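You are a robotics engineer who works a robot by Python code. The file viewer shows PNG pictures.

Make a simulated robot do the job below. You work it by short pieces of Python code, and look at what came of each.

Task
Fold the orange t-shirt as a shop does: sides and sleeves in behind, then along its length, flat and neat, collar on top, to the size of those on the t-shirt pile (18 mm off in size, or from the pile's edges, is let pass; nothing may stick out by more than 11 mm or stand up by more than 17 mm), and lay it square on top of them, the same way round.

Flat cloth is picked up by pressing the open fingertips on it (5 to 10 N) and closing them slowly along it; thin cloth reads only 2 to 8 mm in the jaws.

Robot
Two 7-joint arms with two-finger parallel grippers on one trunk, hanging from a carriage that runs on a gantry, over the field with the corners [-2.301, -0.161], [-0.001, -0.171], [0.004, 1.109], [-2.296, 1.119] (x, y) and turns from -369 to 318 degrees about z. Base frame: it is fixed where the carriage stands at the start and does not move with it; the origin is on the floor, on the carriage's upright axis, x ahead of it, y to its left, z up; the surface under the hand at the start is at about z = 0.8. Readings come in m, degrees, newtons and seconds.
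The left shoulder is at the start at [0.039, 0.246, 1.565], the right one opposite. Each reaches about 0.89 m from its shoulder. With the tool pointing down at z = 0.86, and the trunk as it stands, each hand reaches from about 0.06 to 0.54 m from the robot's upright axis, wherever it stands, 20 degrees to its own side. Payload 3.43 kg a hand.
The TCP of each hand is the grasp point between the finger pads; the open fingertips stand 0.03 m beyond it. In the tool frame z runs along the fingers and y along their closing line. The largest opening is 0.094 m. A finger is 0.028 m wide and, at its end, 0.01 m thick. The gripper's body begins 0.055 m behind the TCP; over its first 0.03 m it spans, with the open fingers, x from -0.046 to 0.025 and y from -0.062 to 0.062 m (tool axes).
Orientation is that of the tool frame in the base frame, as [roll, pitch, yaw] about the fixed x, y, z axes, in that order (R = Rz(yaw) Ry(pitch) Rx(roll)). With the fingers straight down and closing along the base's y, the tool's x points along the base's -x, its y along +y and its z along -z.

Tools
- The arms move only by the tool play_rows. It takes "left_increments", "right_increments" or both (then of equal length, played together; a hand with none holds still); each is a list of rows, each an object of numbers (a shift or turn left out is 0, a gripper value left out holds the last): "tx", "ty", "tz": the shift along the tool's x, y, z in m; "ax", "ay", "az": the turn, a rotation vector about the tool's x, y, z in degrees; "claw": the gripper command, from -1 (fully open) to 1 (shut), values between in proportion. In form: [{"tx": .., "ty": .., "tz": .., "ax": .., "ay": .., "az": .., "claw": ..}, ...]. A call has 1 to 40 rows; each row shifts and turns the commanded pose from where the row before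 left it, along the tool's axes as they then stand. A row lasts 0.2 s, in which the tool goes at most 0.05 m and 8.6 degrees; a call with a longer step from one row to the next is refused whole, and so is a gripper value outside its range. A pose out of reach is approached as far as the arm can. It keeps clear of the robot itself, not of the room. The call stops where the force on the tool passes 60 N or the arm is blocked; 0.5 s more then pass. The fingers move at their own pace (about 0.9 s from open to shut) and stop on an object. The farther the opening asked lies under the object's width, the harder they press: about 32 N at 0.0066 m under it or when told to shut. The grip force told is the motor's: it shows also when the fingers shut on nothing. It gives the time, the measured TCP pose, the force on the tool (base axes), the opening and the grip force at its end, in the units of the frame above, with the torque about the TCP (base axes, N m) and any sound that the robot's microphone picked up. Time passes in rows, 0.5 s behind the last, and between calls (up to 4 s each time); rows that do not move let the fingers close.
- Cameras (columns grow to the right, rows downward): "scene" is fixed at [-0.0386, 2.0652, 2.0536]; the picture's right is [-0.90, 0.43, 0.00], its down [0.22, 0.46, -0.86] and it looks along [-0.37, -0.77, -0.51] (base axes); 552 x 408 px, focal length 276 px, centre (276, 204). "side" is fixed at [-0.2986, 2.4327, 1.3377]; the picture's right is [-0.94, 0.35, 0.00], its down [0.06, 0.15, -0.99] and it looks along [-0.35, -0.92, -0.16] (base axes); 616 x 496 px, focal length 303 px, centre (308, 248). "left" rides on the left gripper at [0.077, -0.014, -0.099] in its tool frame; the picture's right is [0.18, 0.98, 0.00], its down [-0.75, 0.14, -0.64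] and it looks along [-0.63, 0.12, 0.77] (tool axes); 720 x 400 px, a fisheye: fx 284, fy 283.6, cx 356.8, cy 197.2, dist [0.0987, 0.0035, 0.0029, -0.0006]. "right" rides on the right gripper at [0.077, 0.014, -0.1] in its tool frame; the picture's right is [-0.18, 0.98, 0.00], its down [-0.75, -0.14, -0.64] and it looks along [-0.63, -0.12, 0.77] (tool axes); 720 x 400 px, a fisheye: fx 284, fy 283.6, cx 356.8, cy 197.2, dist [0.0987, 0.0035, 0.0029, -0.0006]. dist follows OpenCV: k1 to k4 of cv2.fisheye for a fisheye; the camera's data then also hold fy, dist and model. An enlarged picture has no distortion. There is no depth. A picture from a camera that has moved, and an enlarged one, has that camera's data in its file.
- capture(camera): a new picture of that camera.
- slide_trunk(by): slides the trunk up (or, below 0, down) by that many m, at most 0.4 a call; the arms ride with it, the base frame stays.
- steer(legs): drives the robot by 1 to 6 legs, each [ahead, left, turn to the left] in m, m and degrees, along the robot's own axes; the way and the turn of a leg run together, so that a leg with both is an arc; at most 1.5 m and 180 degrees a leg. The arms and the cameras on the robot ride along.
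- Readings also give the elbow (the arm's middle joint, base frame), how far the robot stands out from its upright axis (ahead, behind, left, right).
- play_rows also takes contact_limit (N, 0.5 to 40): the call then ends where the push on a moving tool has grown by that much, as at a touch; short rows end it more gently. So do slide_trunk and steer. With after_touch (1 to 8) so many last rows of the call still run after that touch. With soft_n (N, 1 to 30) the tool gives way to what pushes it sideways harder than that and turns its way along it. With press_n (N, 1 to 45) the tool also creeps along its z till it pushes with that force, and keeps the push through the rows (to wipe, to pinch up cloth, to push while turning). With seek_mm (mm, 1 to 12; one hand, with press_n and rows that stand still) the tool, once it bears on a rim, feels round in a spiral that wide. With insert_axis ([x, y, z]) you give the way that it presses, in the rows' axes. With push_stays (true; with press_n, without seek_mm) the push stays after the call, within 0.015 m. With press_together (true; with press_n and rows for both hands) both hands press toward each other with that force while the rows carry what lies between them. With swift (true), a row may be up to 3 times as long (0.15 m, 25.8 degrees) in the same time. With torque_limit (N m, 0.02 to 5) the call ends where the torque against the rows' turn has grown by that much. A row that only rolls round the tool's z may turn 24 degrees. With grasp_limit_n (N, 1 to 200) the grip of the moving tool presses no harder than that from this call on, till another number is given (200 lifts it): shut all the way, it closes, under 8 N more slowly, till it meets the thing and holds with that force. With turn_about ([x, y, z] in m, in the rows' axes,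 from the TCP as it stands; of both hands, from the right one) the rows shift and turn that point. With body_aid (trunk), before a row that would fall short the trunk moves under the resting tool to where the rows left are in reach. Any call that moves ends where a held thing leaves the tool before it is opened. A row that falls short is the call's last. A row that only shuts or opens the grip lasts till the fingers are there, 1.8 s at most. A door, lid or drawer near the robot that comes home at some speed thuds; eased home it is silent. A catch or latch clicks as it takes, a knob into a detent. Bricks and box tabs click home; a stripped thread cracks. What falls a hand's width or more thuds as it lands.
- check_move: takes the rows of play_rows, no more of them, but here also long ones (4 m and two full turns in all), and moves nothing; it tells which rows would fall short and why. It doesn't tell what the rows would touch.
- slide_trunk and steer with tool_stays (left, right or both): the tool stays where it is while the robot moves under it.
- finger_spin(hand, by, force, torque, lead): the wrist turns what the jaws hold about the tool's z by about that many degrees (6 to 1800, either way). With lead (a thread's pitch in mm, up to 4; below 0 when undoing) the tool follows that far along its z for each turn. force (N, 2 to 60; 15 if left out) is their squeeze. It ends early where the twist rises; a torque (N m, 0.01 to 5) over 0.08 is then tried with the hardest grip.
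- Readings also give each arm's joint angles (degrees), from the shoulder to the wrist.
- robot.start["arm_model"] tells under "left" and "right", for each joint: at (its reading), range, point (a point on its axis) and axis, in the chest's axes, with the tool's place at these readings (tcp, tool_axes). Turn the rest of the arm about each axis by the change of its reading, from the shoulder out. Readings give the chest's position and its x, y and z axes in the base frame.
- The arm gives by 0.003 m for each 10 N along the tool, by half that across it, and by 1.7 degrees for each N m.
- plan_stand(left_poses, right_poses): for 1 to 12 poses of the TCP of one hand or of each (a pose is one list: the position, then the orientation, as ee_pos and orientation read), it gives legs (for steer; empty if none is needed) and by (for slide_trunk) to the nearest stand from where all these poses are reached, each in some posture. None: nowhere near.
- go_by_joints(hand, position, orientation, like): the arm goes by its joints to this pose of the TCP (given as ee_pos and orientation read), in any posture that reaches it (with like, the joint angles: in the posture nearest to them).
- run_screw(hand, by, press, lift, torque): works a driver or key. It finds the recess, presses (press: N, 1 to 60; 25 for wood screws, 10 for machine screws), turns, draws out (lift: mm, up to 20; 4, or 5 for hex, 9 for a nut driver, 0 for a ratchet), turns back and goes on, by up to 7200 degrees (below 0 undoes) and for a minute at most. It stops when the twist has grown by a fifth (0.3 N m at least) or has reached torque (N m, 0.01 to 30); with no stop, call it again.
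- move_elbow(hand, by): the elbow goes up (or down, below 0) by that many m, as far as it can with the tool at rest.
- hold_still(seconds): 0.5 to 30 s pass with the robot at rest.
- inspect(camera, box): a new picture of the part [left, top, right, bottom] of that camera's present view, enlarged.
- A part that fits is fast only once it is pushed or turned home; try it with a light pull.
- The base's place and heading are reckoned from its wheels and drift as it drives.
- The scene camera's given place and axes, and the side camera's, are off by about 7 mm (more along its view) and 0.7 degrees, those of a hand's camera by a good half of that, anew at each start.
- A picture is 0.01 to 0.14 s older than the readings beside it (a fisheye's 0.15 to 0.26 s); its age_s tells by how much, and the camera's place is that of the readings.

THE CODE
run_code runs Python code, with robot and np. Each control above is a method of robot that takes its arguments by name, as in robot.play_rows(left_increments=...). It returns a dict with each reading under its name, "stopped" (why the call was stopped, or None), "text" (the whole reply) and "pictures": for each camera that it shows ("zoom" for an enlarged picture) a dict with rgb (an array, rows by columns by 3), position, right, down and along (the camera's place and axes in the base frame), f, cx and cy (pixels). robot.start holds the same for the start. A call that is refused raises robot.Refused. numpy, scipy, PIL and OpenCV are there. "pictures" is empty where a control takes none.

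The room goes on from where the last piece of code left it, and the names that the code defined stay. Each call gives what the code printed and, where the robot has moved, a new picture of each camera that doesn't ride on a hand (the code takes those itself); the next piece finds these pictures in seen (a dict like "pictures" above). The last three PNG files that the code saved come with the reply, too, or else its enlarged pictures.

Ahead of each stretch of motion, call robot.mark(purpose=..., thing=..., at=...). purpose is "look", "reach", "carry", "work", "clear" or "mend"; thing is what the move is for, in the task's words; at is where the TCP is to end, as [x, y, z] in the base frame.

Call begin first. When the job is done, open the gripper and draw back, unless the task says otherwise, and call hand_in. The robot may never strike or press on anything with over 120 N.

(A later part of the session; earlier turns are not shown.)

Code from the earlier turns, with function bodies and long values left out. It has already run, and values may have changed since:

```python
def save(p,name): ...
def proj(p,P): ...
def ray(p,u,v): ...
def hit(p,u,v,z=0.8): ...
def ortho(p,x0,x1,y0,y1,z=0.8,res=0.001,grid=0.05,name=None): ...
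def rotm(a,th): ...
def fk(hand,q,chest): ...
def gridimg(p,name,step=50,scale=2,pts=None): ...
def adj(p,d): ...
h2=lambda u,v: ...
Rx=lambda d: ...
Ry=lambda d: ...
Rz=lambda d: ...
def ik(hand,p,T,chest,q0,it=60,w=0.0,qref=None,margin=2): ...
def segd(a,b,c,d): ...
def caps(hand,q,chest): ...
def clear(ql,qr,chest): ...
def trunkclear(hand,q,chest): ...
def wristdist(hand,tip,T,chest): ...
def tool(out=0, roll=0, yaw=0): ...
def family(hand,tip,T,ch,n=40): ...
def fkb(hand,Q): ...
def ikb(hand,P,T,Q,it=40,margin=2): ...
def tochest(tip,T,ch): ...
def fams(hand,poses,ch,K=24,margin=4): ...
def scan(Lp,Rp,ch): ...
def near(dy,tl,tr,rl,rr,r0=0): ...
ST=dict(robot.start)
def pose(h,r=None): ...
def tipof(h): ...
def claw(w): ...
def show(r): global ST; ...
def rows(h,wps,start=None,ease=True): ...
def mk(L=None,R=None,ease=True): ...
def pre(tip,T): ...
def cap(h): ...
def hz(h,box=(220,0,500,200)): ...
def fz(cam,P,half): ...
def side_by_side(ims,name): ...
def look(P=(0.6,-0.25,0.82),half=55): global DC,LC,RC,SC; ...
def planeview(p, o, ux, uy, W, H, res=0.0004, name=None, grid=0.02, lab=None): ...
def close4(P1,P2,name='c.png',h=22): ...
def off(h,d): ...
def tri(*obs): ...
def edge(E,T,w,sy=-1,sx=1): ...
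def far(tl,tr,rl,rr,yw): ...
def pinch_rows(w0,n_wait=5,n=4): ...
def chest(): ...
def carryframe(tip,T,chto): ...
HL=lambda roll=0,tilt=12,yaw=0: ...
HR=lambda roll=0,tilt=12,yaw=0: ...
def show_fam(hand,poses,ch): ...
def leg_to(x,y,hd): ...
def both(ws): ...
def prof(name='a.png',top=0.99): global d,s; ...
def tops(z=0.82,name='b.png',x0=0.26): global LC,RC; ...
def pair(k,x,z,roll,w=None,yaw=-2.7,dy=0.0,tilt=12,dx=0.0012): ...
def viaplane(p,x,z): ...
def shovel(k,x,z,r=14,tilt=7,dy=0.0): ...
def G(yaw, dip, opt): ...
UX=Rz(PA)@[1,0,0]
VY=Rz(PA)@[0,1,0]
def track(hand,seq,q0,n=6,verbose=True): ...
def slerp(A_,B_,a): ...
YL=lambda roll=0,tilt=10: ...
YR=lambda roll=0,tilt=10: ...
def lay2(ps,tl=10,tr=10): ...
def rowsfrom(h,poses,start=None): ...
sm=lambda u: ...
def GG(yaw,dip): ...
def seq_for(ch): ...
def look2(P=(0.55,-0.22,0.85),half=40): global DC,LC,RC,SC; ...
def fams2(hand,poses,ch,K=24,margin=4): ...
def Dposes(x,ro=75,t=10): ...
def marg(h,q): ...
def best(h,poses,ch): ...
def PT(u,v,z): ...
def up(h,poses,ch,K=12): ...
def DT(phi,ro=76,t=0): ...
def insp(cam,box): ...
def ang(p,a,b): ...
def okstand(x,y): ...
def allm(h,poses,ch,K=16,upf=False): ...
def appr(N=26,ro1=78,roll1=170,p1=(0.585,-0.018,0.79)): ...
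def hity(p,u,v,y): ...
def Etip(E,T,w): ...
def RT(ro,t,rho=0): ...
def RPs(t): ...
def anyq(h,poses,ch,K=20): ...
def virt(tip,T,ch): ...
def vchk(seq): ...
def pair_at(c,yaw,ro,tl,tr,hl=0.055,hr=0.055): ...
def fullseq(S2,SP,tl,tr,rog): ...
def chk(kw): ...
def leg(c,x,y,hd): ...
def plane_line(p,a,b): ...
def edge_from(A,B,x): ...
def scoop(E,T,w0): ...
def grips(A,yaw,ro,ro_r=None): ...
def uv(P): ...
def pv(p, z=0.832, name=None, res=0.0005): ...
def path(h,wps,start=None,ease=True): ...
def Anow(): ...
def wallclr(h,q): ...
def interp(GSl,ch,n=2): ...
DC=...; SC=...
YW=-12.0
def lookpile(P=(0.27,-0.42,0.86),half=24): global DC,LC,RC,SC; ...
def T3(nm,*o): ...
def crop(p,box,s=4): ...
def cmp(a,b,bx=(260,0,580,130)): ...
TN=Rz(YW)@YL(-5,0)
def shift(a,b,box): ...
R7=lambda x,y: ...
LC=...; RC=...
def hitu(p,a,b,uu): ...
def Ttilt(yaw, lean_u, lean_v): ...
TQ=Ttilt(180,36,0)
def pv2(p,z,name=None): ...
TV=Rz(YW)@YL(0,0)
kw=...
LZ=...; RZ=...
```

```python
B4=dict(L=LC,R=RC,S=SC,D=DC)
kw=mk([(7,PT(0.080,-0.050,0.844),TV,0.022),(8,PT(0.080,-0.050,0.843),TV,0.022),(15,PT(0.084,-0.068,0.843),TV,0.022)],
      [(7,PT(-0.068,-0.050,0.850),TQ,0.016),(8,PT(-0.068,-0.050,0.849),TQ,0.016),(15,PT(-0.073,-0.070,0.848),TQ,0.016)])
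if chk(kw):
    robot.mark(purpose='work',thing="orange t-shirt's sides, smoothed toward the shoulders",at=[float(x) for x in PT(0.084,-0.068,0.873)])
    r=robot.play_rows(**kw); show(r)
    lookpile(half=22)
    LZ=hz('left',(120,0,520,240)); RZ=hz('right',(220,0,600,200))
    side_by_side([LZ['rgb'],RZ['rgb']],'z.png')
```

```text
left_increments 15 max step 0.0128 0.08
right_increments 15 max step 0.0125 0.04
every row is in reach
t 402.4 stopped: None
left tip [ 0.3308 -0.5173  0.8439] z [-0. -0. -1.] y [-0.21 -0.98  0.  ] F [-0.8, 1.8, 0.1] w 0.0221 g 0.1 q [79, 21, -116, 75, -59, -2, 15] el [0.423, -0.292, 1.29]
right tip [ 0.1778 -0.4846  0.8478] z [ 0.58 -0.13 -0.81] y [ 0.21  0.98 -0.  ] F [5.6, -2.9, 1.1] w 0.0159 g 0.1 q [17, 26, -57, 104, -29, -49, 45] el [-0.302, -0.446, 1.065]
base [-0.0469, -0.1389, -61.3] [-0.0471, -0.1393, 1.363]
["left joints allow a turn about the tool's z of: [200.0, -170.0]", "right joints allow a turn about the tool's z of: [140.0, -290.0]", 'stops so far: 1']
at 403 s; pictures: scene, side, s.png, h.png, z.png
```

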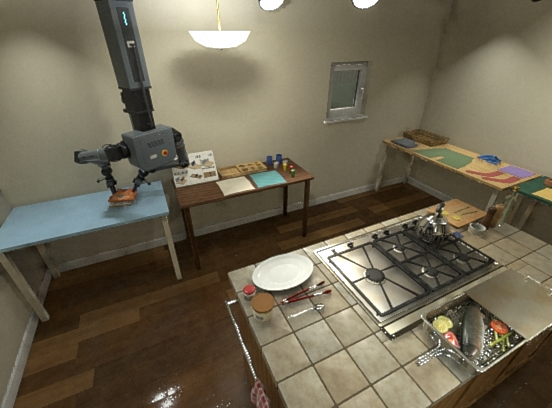

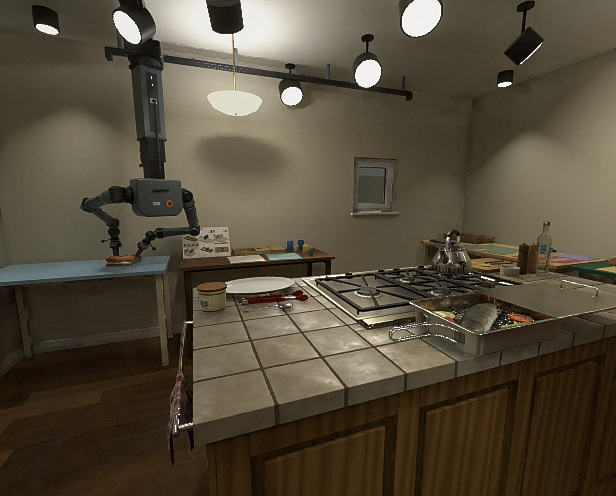

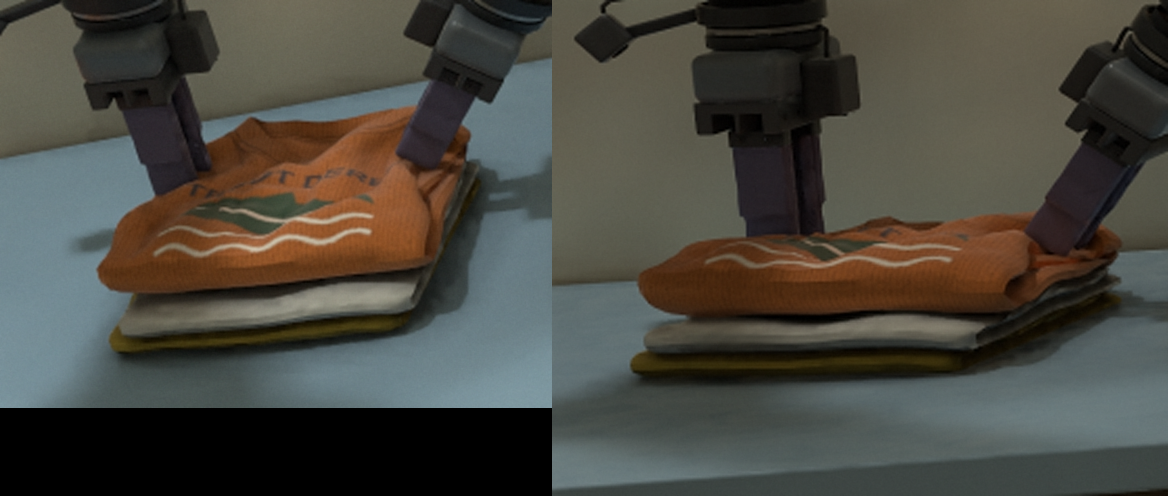

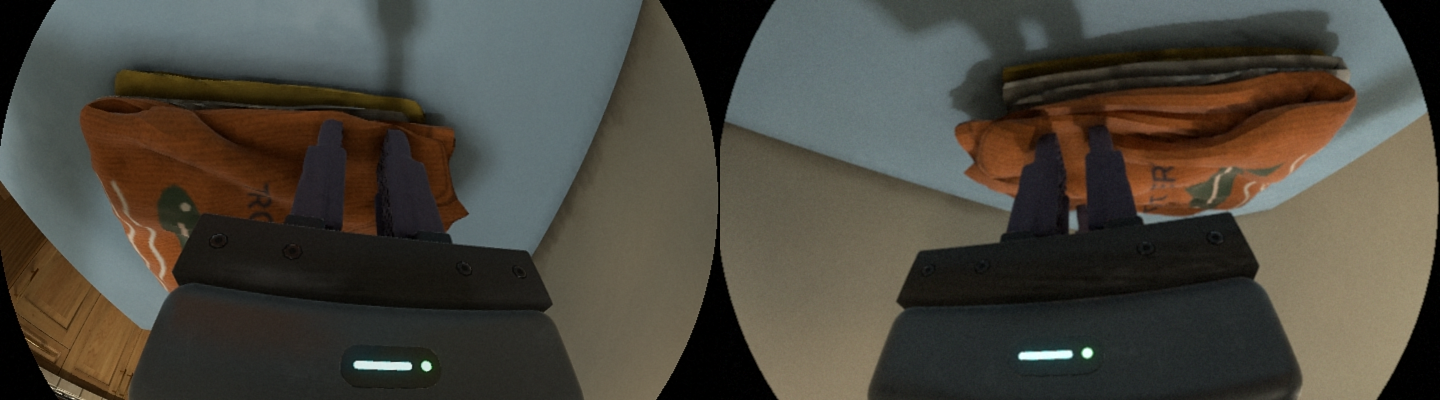

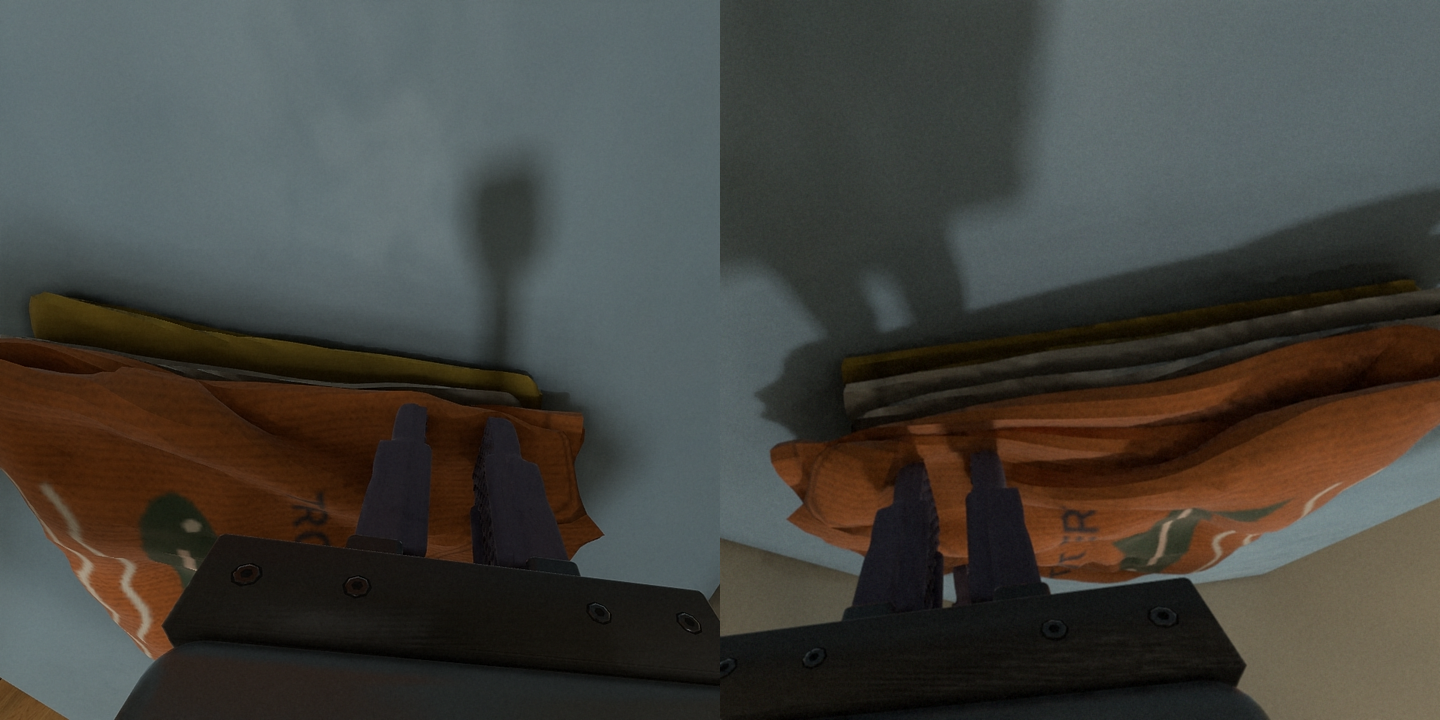

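```python
T3('neck +x',(LZ,603,535),(SC,251,117))
T3('neck -x',R7(787,520),(SC,424,108))
T3('eye',(LZ,191,526),(SC,197,210))
for nm,s,d in [('wave1 +x',(158,234),(711-552,250)),('wave1 -x',(371,216),(955-552,249)),('wave2 -x',(372,232),(950-552,261)),('wave2 +x',(155,257),(705-552,265)),('+x corner',(98,273),(639-552,283))]:
    T3(nm,(SC,*s),(DC,*d))
for nm,p,(a,b),uu in [('hem +x',LZ,(583,414),0.102),('shoulder +x',LZ,(566,432),0.095),('must far +x',LZ,(536,378),0.106),('must near +x',LZ,(33,297),0.10),('white far +x',LZ,(518,398),0.102),('hem corner',RZ,(51,452),-0.09),('shoulder corner',RZ,(98,450),-0.092),('white corner',RZ,(125,387),-0.097),('must corner',RZ,(123,359),-0.097)]:
    print(nm,hitu(p,a,b,uu))
for nm,key,now,box,z in [('must near +x','S',SC,(100,330,150,360),0.81),('must near -x','S',SC,(385,312,425,335),0.81),('white near +x','S',SC,(112,322,145,342),0.826),('white near -x','S',SC,(395,292,425,315),0.826)]:
    d,q=shift(B4[key],now,box); c=np.array([(box[0]+box[2])/2,(box[1]+box[3])/2])
    print(nm,d,q,uv(hit(now,*(c+d),z))-uv(hit(B4[key],*c,z)))
T3('white near +x',(SC,122,330),(DC,645-552,341)); T3('white near -x',(SC,414,300),(DC,975-552,335)); T3('must near +x',(SC,111,344),(DC,631-552,366))
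```

```text
neck +x uv [ 0.0576 -0.1452] z 0.8499 [[0.1, 0.1], [-0.7, 1.4]]
neck -x uv [-0.0604 -0.1445] z 0.843 [[-0.1, 0.2], [0.6, 1.8]]
eye uv [0.0471 0.0212] z 0.8665 [[-0.3, -0.4], [4.1, -3.9]]
wave1 +x uv [0.0645 0.0649] z 0.8703 [[-2.5, 1.1], [3.5, -1.0]]
wave1 -x uv [-0.0705  0.0635] z 0.8668 [[-0.7, 0.1], [0.9, -0.3]]
wave2 -x uv [-0.0731  0.0782] z 0.862 [[-0.5, 0.0], [0.5, -0.2]]
wave2 +x uv [0.0615 0.0849] z 0.8642 [[0.2, -0.3], [-0.5, 0.1]]
+x corner uv [0.1021 0.078 ] z 0.853 [[-0.1, -0.2], [-0.1, -0.0]]
hem +x (array([ 0.102 , -0.1222]), np.float64(0.8292))
shoulder +x (array([ 0.095 , -0.1167]), np.float64(0.8334))
must far +x (array([ 0.106 , -0.1046]), np.float64(0.8097))
must near +x (array([0.1   , 0.0927]), np.float64(0.81))
white far +x (array([ 0.102 , -0.0954]), np.float64(0.8252))
hem corner (array([-0.09  , -0.1336]), np.float64(0.8282))
shoulder corner (array([-0.092 , -0.1147]), np.float64(0.832))
white corner (array([-0.097 , -0.1018]), np.float64(0.8127))
must corner (array([-0.097, -0.102]), np.float64(0.8012))
must near +x [ 1.5  -2.25] 0.97 [-0.0002 -0.0029]
must near -x [ 2.  -1.5] 0.99 [-0.0009 -0.0018]
white near +x [ 1.25 -3.  ] 0.958 [ 0.0002 -0.004 ]
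white near -x [ 0.75 -1.5 ] 0.994 [-0.0001 -0.002 ]
white near +x uv [0.0882 0.1073] z 0.8232 [[0.3, -0.4], [-0.6, 0.1]]
white near -x uv [-0.0957  0.1084] z 0.822 [[-0.4, -0.1], [0.3, -0.2]]
must near +x uv [0.1042 0.0928] z 0.8054 [[-0.1, -0.2], [0.0, -0.1]]
at 403 s; pictures: none, as the robot has not moved
```

```python
B5=dict(S=SC,D=DC)
kw=mk([(4,PT(0.083,-0.064,0.885),TV,0.022),(8,PT(0.078,0.0,0.900),TV,0.022),(11,PT(0.074,0.040,0.884),TV,0.022),(16,PT(0.074,0.044,0.846),TV,0.022),(27,PT(0.075,0.076,0.846),TV,0.022)],
      [(4,PT(-0.074,-0.066,0.890),TQ,0.016),(8,PT(-0.068,0.0,0.905),TQ,0.016),(11,PT(-0.064,0.042,0.889),TQ,0.016),(16,PT(-0.064,0.046,0.851),TQ,0.016),(27,PT(-0.064,0.078,0.851),TQ,0.016)])
if chk(kw):
    robot.mark(purpose='work',thing="orange t-shirt, squared on the pile by its fold",at=[float(x) for x in PT(0.075,0.076,0.876)])
    r=robot.play_rows(**kw); show(r)
    lookpile(half=22)
    LZ=hz('left',(250,0,700,240)); RZ=hz('right',(80,0,500,220))
    side_by_side([LZ['rgb'],RZ['rgb']],'z.png')
```

```text
left_increments 27 max step 0.0207 0.1
right_increments 27 max step 0.0215 0.11
every row is in reach
t 413.3 stopped: None
left tip [ 0.3548 -0.3743  0.8454] z [-0. -0. -1.] y [-0.2  -0.98  0.  ] F [0.6, 0.7, 0.0] w 0.0221 g 0.0 q [81, 43, -121, 104, -55, -15, 18] el [0.498, -0.186, 1.304]
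right tip [ 0.2201 -0.342   0.852 ] z [ 0.57 -0.12 -0.81] y [ 0.21  0.98 -0.  ] F [2.8, -1.9, 0.3] w 0.0161 g 0.0 q [23, 17, -83, 106, -6, -62, 46] el [-0.244, -0.443, 1.055]
base [-0.0469, -0.1389, -61.3] [-0.0471, -0.1393, 1.3599]
["left joints allow a turn about the tool's z of: [200.0, -160.0]", "right joints allow a turn about the tool's z of: [140.0, -320.0]", 'stops so far: 1']
at 414 s; pictures: scene, side, s.png, h.png, z.png
```

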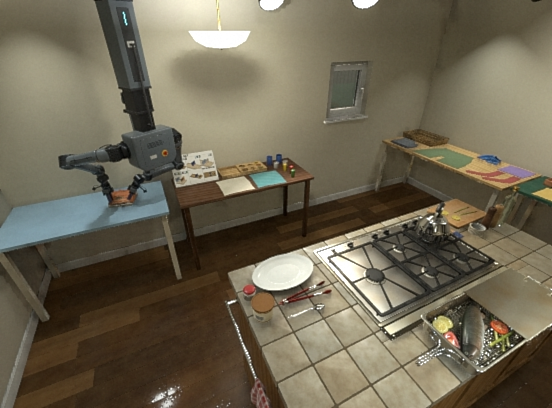

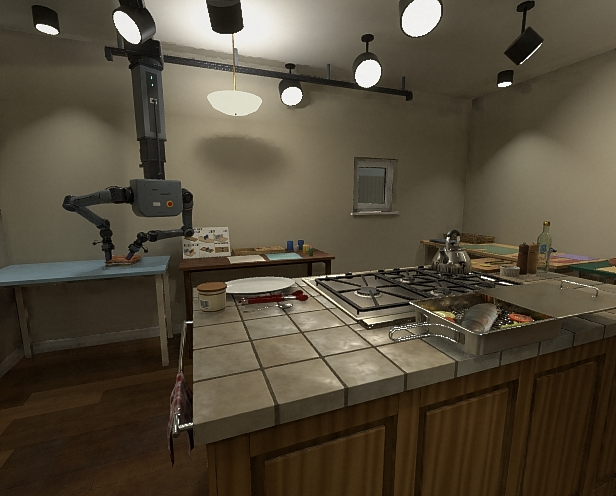

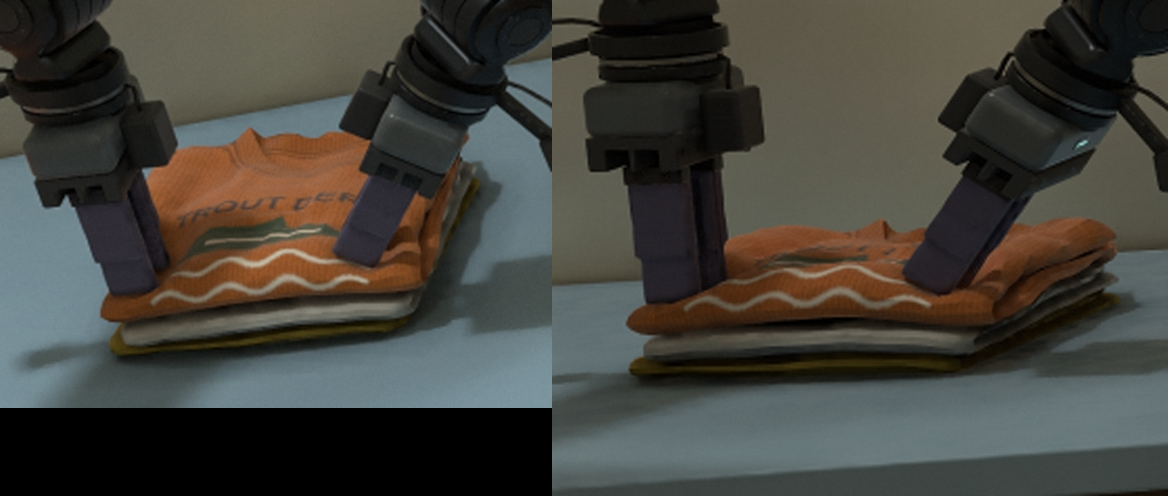

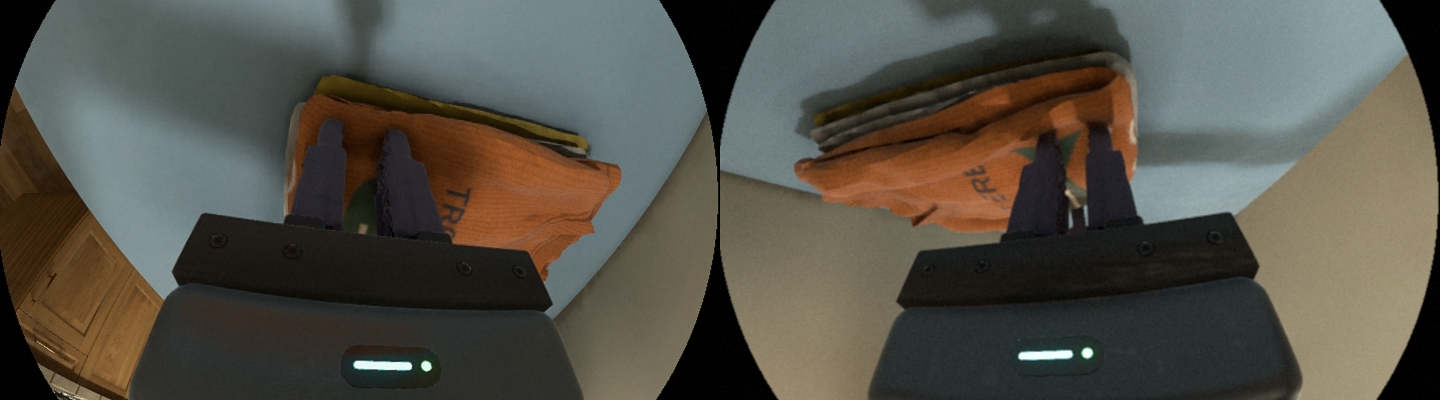

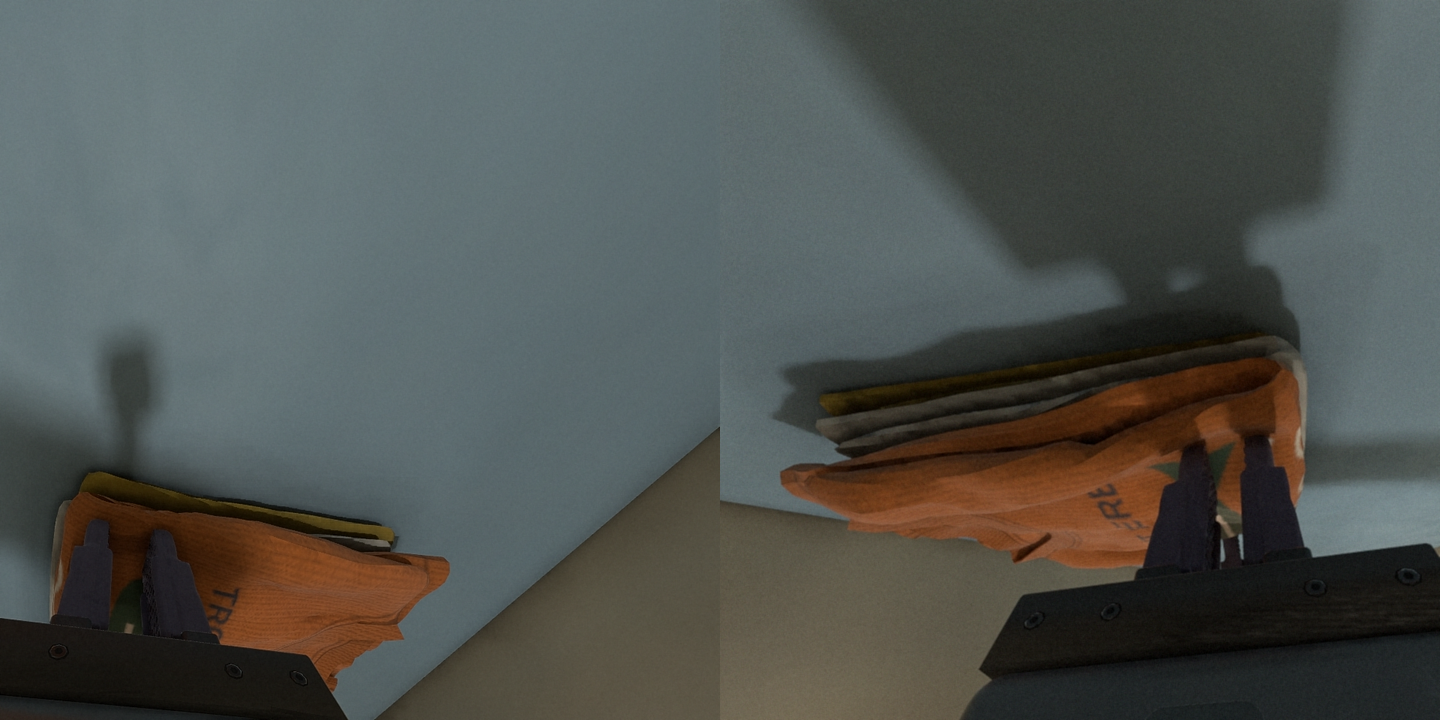

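```python
LZ=hz('left',(480,110,660,290)); RZ=hz('right',(50,90,250,250))
side_by_side([LZ['rgb'],RZ['rgb']],'z.png')
T3('neck +x',(LC,595,232),(SC,252,127))
for nm,s,d in [('wave1 +x',(163,279),(700-552,283)),('wave2 -x',(367,281),(929-552,304)),('wave2 +x',(152,302),(684-552,310)),('+x corner',(101,312),(627-552,324))]:
    T3(nm,(SC,*s),(DC,*d))
T3('white near +x',(SC,123,340),(DC,644-552,349)); T3('white near -x',(SC,413,310),(DC,973-552,344)); T3('must near +x',(SC,111,348),(DC,630-552,369))
```

```text
neck +x uv [ 0.0513 -0.1229] z 0.8504 [[0.1, 0.1], [0.0, 3.9]]
wave1 +x uv [0.0541 0.1061] z 0.8576 [[-1.2, 0.4], [1.5, -0.5]]
wave2 -x uv [-0.0716  0.1098] z 0.8417 [[0.5, -0.5], [-0.9, 0.2]]
wave2 +x uv [0.065  0.1063] z 0.8413 [[-0.4, -0.0], [0.4, -0.2]]
+x corner uv [0.1028 0.0942] z 0.8314 [[-0.6, 0.1], [0.7, -0.3]]
white near +x uv [0.0862 0.1146] z 0.8197 [[1.0, -0.8], [-1.7, 0.4]]
white near -x uv [-0.0954  0.1132] z 0.8173 [[0.5, -0.5], [-1.0, 0.2]]
must near +x uv [0.1034 0.0962] z 0.8042 [[0.1, -0.3], [-0.4, 0.1]]
at 419 s; pictures: z.png
```

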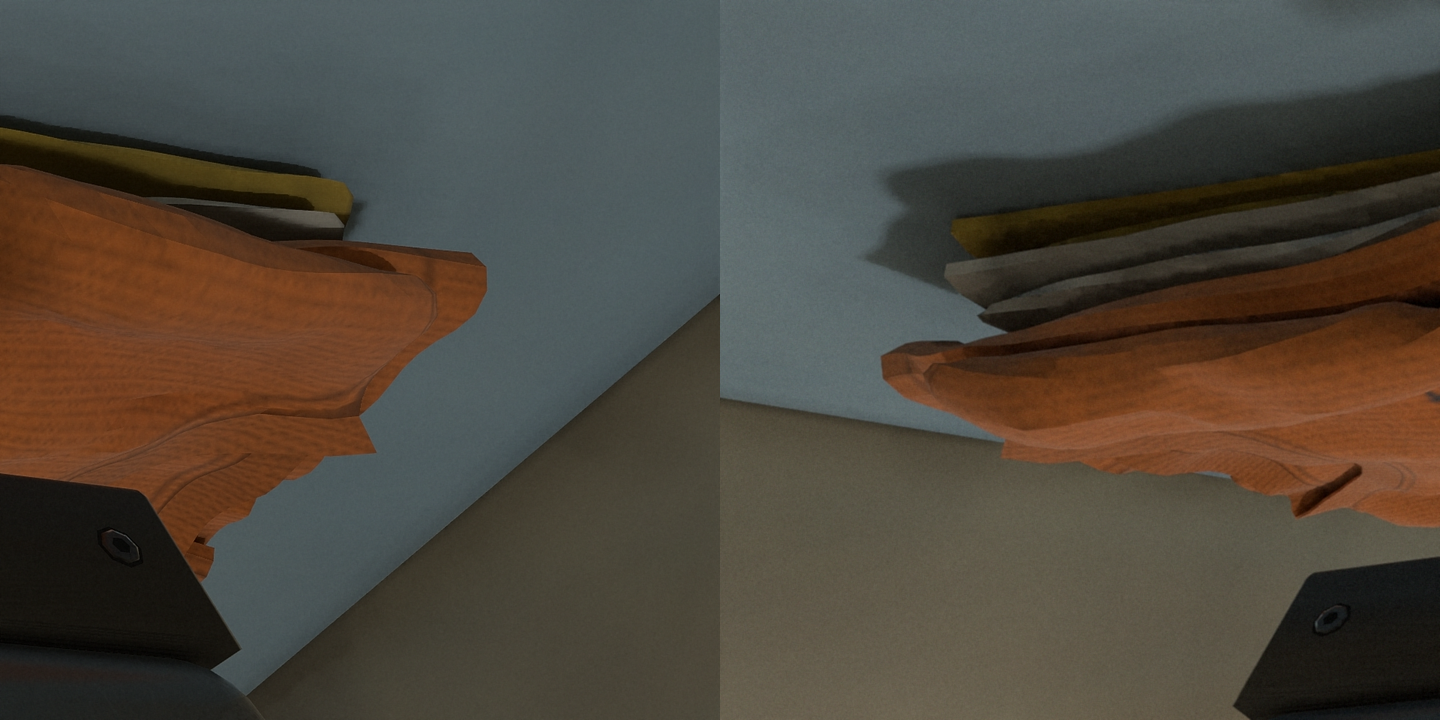

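```python
for nm,p,(a,b),uu in [('hem +x',LZ,(482,257),0.102),('shoulder +x',LZ,(433,281),0.097),('must far +x',LZ,(349,185),0.106),('white far +x',LZ,(337,214),0.102),('hem corner',RZ,(162,355),-0.09),('shoulder corner',RZ,(213,365),-0.092),('white corner',RZ,(226,265),-0.097),('must corner',RZ,(232,220),-0.097),('neck -x',RZ,(282,457),-0.06)]:
    print(nm,hitu(p,a,b,uu), 'z-plane', uv(hit(p,a,b,{'h':0.84,'s':0.848,'m':0.807,'w':0.823,'n':0.85}[nm[0]])))
T3('hem -x',(RZ,162,355),(SC,467,134)); T3('hem -x',(RZ,162,355),(DC,1115-552,238))
S2=fz('scene',(0.24,-0.50,0.85),15); D2=fz('side',(0.24,-0.50,0.85),15)
side_by_side([S2['rgb'],D2['rgb']],'s.png')
```

```text
hem +x (array([ 0.102 , -0.1223]), np.float64(0.8304)) z-plane [ 0.1054 -0.1082]
shoulder +x (array([ 0.097 , -0.1042]), np.float64(0.8391)) z-plane [ 0.1007 -0.0914]
must far +x (array([ 0.106 , -0.0991]), np.float64(0.8078)) z-plane [ 0.1058 -0.1   ]
white far +x (array([ 0.102 , -0.0882]), np.float64(0.8204)) z-plane [ 0.1029 -0.0853]
hem corner (array([-0.09  , -0.1187]), np.float64(0.8298)) z-plane [-0.1039 -0.0928]
shoulder corner (array([-0.092, -0.099]), np.float64(0.8366)) z-plane [-0.1087 -0.0703]
white corner (array([-0.097 , -0.0929]), np.float64(0.8136)) z-plane [-0.107  -0.0754]
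must corner (array([-0.097 , -0.0941]), np.float64(0.8009)) z-plane [-0.1028 -0.0839]
neck -x (array([-0.06  , -0.1222]), np.float64(0.8489)) z-plane [-0.0625 -0.1185]
hem -x uv [-0.0912 -0.1166] z 0.8308 [[-0.6, 0.3], [-1.0, 3.3]]
hem -x uv [-0.1064 -0.0878] z 0.842 [[0.8, 0.5], [5.3, 2.6]]
at 419 s; pictures: s.png
```

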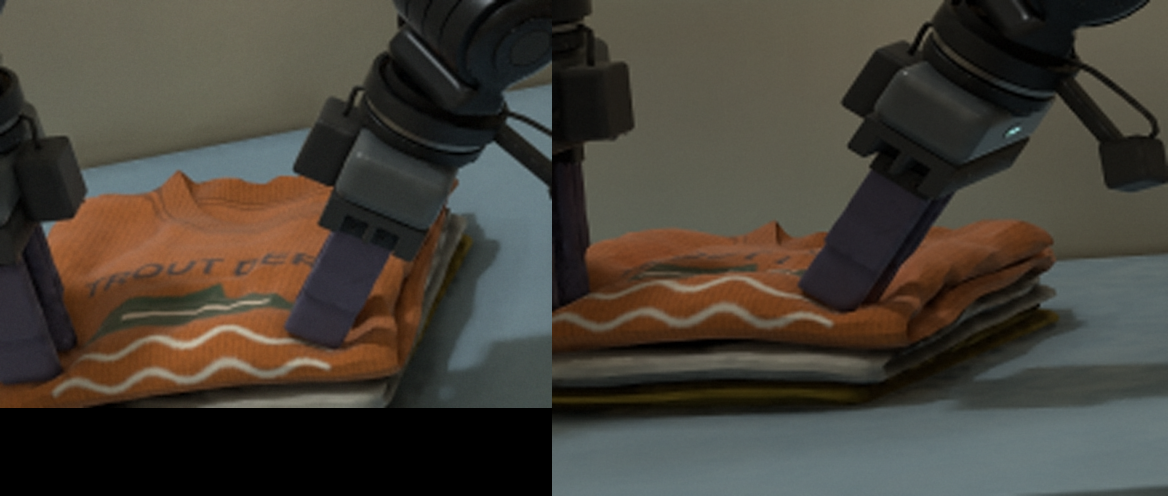

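```python
TR2=Ttilt(180,32,0)
kw=mk([(4,PT(0.075,0.076,0.885),TV,0.022),(14,PT(0.06,0.0,0.985),TV,0.094)],
      [(4,PT(-0.068,0.078,0.892),TQ,0.016),(14,PT(-0.115,0.0,0.975),TR2,0.094)])
if chk(kw):
    robot.mark(purpose='clear',thing="orange t-shirt on the t-shirt pile",at=[float(x) for x in PT(0.06,0.0,1.015)])
    r=robot.play_rows(**kw); show(r)
    r=robot.hold_still(seconds=1.0); ST={**ST,**r}
    lookpile(half=20)
    LZ=hz('left',(240,20,490,230)); RZ=hz('right',(230,0,500,180))
    side_by_side([LZ['rgb'],RZ['rgb']],'z.png')
```

```text
left_increments 14 max step 0.0158 0.13
right_increments 14 max step 0.0155 0.55
every row is in reach
t 422.9 stopped: None
left tip [ 0.3224 -0.4447  0.985 ] z [ 0.  0. -1.] y [-0.21 -0.98 -0.  ] F [-0.6, 0.5, -1.2] w 0.0941 g 0.2 q [95, 36, -112, 108, -71, -2, 30] el [0.482, -0.229, 1.375]
right tip [ 0.1522 -0.4083  0.9747] z [ 0.52 -0.1  -0.85] y [0.2  0.98 0.  ] F [4.0, -1.2, -0.3] w 0.0941 g 0.1 q [-16, -5, -28, 128, -34, -87, 8] el [-0.2379, -0.21, 1.03]
base [-0.0469, -0.1389, -61.3] [-0.0472, -0.1394, 1.3597]
["left joints allow a turn about the tool's z of: [210.0, -140.0]", "right joints allow a turn about the tool's z of: [230.0, -40.0]", 'stops so far: 1']
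at 424 s; pictures: scene, side, s.png, h.png, z.png
```

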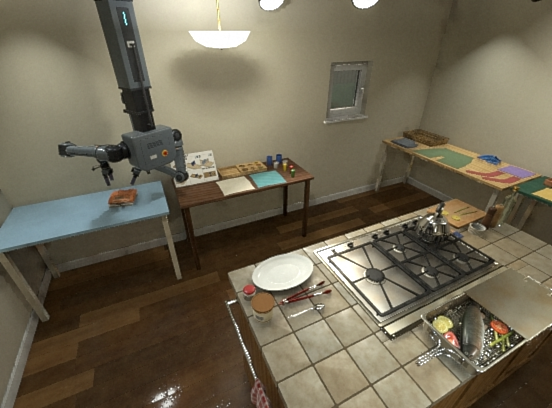

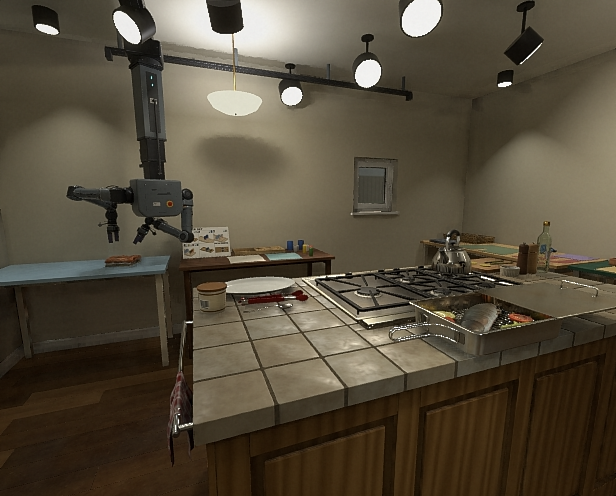

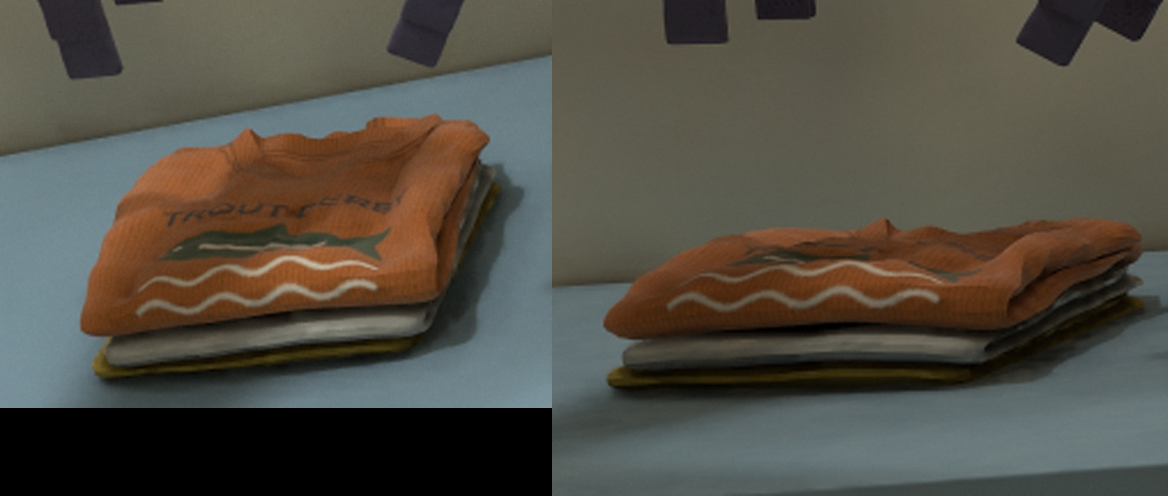

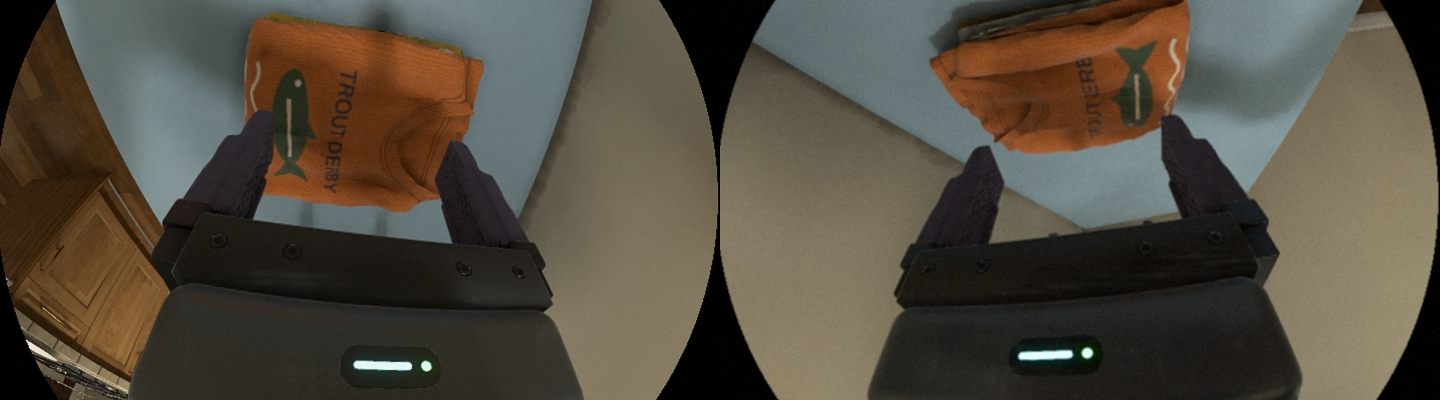

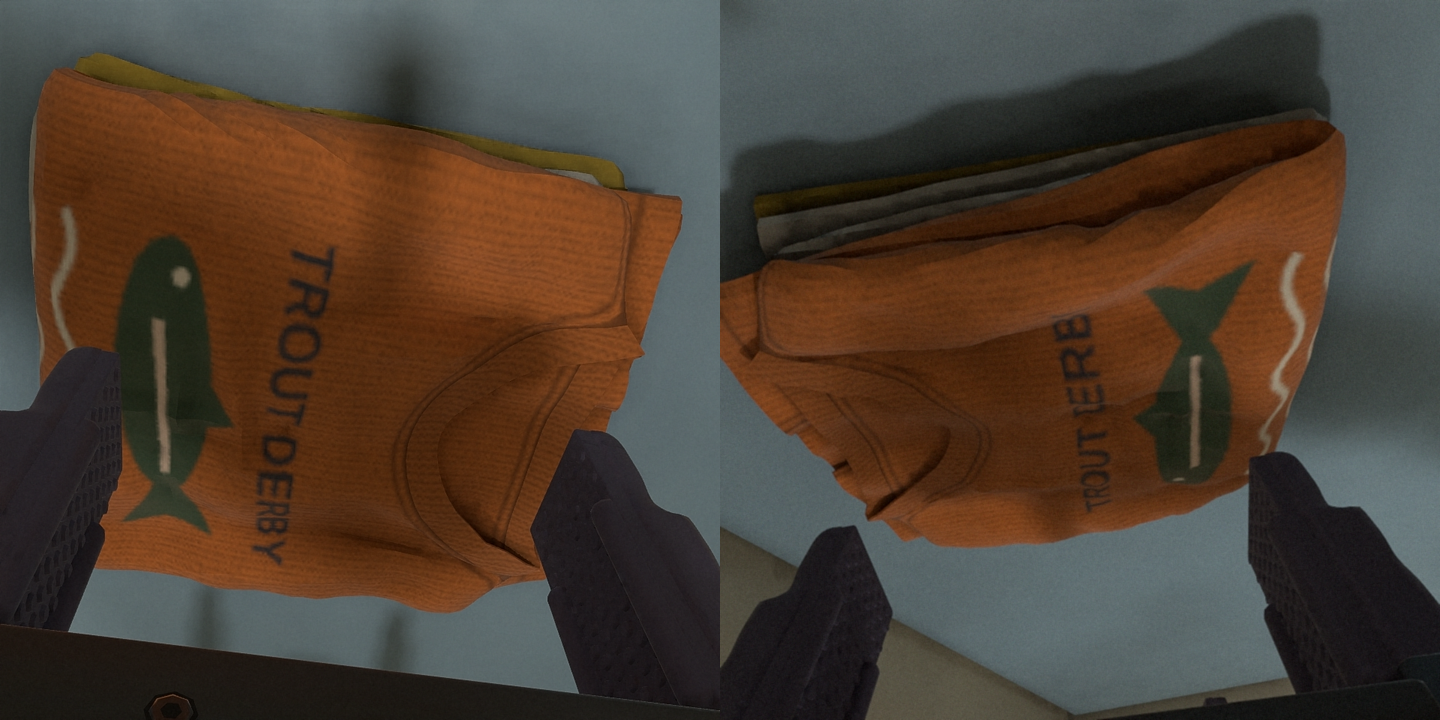

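```python
print('L cam',uv(LZ['position']),LZ['position'][2],'R cam',uv(RZ['position']),RZ['position'][2])
T3('neck +x',(LZ,643,354),R7(867,519))
T3('eye',(LZ,180,277),R7(1178,479))
T3('fin',(LZ,232,427),R7(1134,419))
T3('tail top',(LZ,210,533),R7(1147,290))
T3('tail bottom',(LZ,122,521),R7(1254,262))
T3('stripe head',(LZ,158,319),R7(1194,466))
T3('stripe tail',(LZ,164,472),R7(1195,356))
T3('T top',(LZ,334,248),R7(1086,513))
T3('collar inner V',(LZ,440,445),R7(949,432))
T3('collar outer V',(LZ,405,450),R7(980,435))
T3('hem +x',(LZ,681,198),R7(905,541))
T3('wave1 +x',(LZ,66,208),(SC,140,289))
T3('wave1 -x',R7(1297,253),(SC,378,268))
for nm,s,d in [('wave2 -x',(376,287),(939-552,301)),('wave2 +x',(136,313),(669-552,308)),('+x corner',(81,323),(605-552,324)),('-x corner',(436,293),(1008-552,318)),('white near +x',(107,353),(623-552,358)),('white near -x',(428,322),(986-552,350)),('must near +x',(94,367),(608-552,378)),('neck +x',(248,128),(885-552,219))]:
    T3(nm,(SC,*s),(DC,*d))
T3('fold +x',(LZ,52,72),(SC,81,323)); T3('must near +x',(LZ,80,58),(SC,94,367))
T3('fold -x',R7(1335,128),(SC,436,293)); T3('hem -x',(RC,930-720,61),(SC,488,137)); T3('shoulder -x',R7(768,262),(SC,478,124))
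a=pv2(LC,0.848); b=pv2(RC,0.848); side_by_side([a,b],'p.png')
```

```text
L cam [0.1357 0.0143] 1.1147 R cam [-0.25   0.011] 1.0439
neck +x uv [ 0.0519 -0.1225] z 0.8522 [[0.7, 0.3], [0.5, -0.3]]
eye uv [0.0502 0.0525] z 0.8615 [[0.5, 0.1], [0.4, 0.0]]
fin uv [-0.0046  0.0299] z 0.8602 [[-1.1, -0.1], [-1.1, 0.2]]
tail top uv [-0.0658  0.0363] z 0.8516 [[-3.5, -0.2], [-4.9, 0.8]]
tail bottom uv [-0.0676  0.0758] z 0.8504 [[-1.7, 0.1], [-2.5, 0.2]]
stripe head uv [0.0353 0.0592] z 0.8646 [[-0.2, -0.0], [-0.2, 0.0]]
stripe tail uv [-0.0333  0.0564] z 0.8567 [[-0.9, -0.0], [-1.0, 0.1]]
T top uv [0.0696 0.0015] z 0.8616 [[1.9, 0.4], [1.3, -0.3]]
collar inner V uv [-0.003  -0.0574] z 0.8477 [[-1.2, -0.4], [-1.2, 0.5]]
collar outer V uv [-0.0048 -0.0419] z 0.854 [[-1.2, -0.4], [-1.1, 0.4]]
hem +x uv [ 0.103  -0.1174] z 0.8402 [[5.3, 2.1], [3.0, -1.7]]
wave1 +x uv [0.0633 0.0924] z 0.8549 [[-0.1, -0.1], [1.4, -0.8]]
wave1 -x uv [-0.0693  0.091 ] z 0.8522 [[0.0, -0.3], [-3.4, -2.0]]
wave2 -x uv [-0.0717  0.1053] z 0.8454 [[0.7, -0.6], [-1.3, 0.3]]
wave2 +x uv [0.0656 0.1045] z 0.8451 [[1.0, -0.8], [-1.7, 0.4]]
+x corner uv [0.1038 0.0914] z 0.8348 [[-0.5, -0.0], [0.5, -0.2]]
-x corner uv [-0.1027  0.0989] z 0.8335 [[1.6, -1.1], [-2.6, 0.7]]
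white near +x uv [0.0912 0.1024] z 0.8179 [[-0.5, -0.0], [0.5, -0.2]]
white near -x uv [-0.095   0.1081] z 0.8181 [[-0.0, -0.3], [-0.2, -0.0]]
must near +x uv [0.1036 0.0955] z 0.8055 [[0.0, -0.3], [-0.3, 0.0]]
neck +x uv [ 0.0523 -0.1258] z 0.8513 [[0.6, -0.5], [-1.0, 0.2]]
fold +x uv [0.0987 0.0994] z 0.8395 [[-0.1, -0.2], [2.4, -0.9]]
must near +x uv [0.1005 0.0993] z 0.8078 [[-0.1, -0.2], [2.7, -1.0]]
fold -x uv [-0.0985  0.1001] z 0.8362 [[0.1, -0.9], [-7.3, -3.1]]
hem -x uv [-0.081  -0.1365] z 0.8272 [[-0.1, -0.5], [-12.1, -6.9]]
shoulder -x uv [-0.1053 -0.0863] z 0.8504 [[0.5, 1.8], [13.3, 6.5]]
at 424 s; pictures: p.png
```

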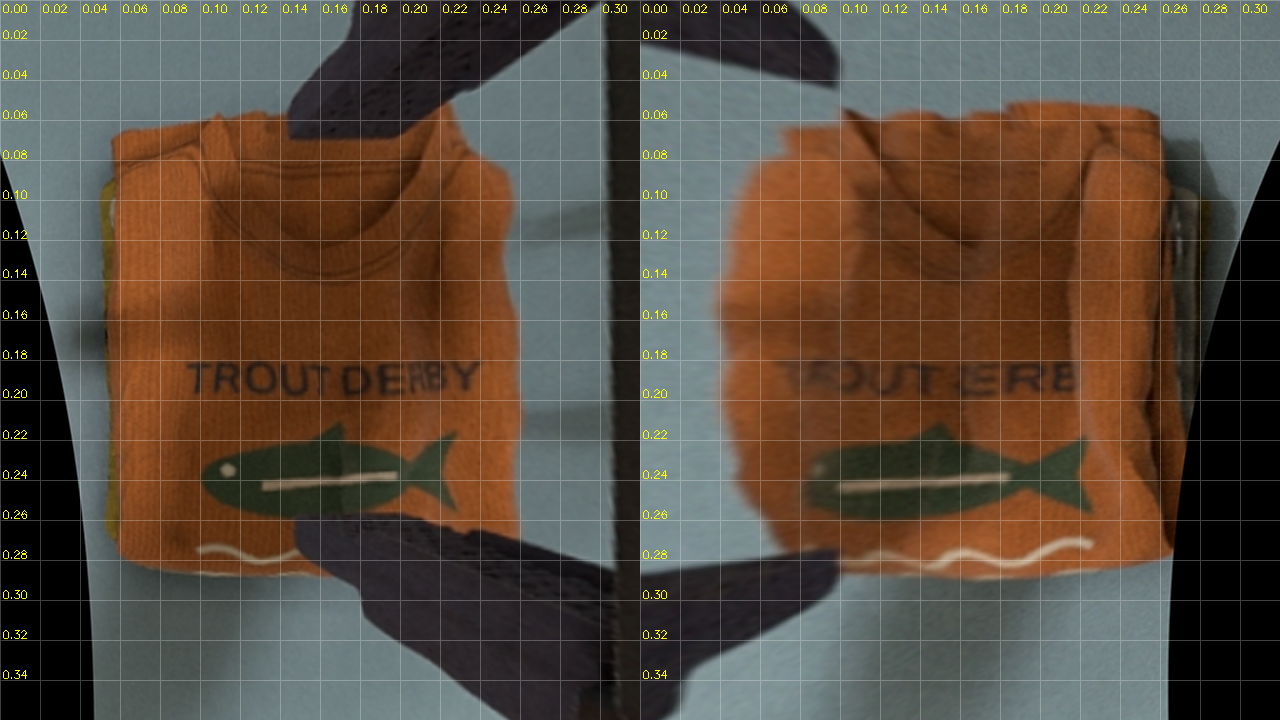

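```python
RZ2=hz('right',(190,0,330,150)); LZ2=hz('left',(380,40,510,220))
side_by_side([LZ2['rgb'],RZ2['rgb']],'z.png')
S2=fz('scene',(0.19,-0.52,0.84),11); D2=fz('side',(0.19,-0.52,0.84),11)
side_by_side([S2['rgb'],D2['rgb']],'s.png')
```

```text
at 424 s; pictures: z.png, s.png
```

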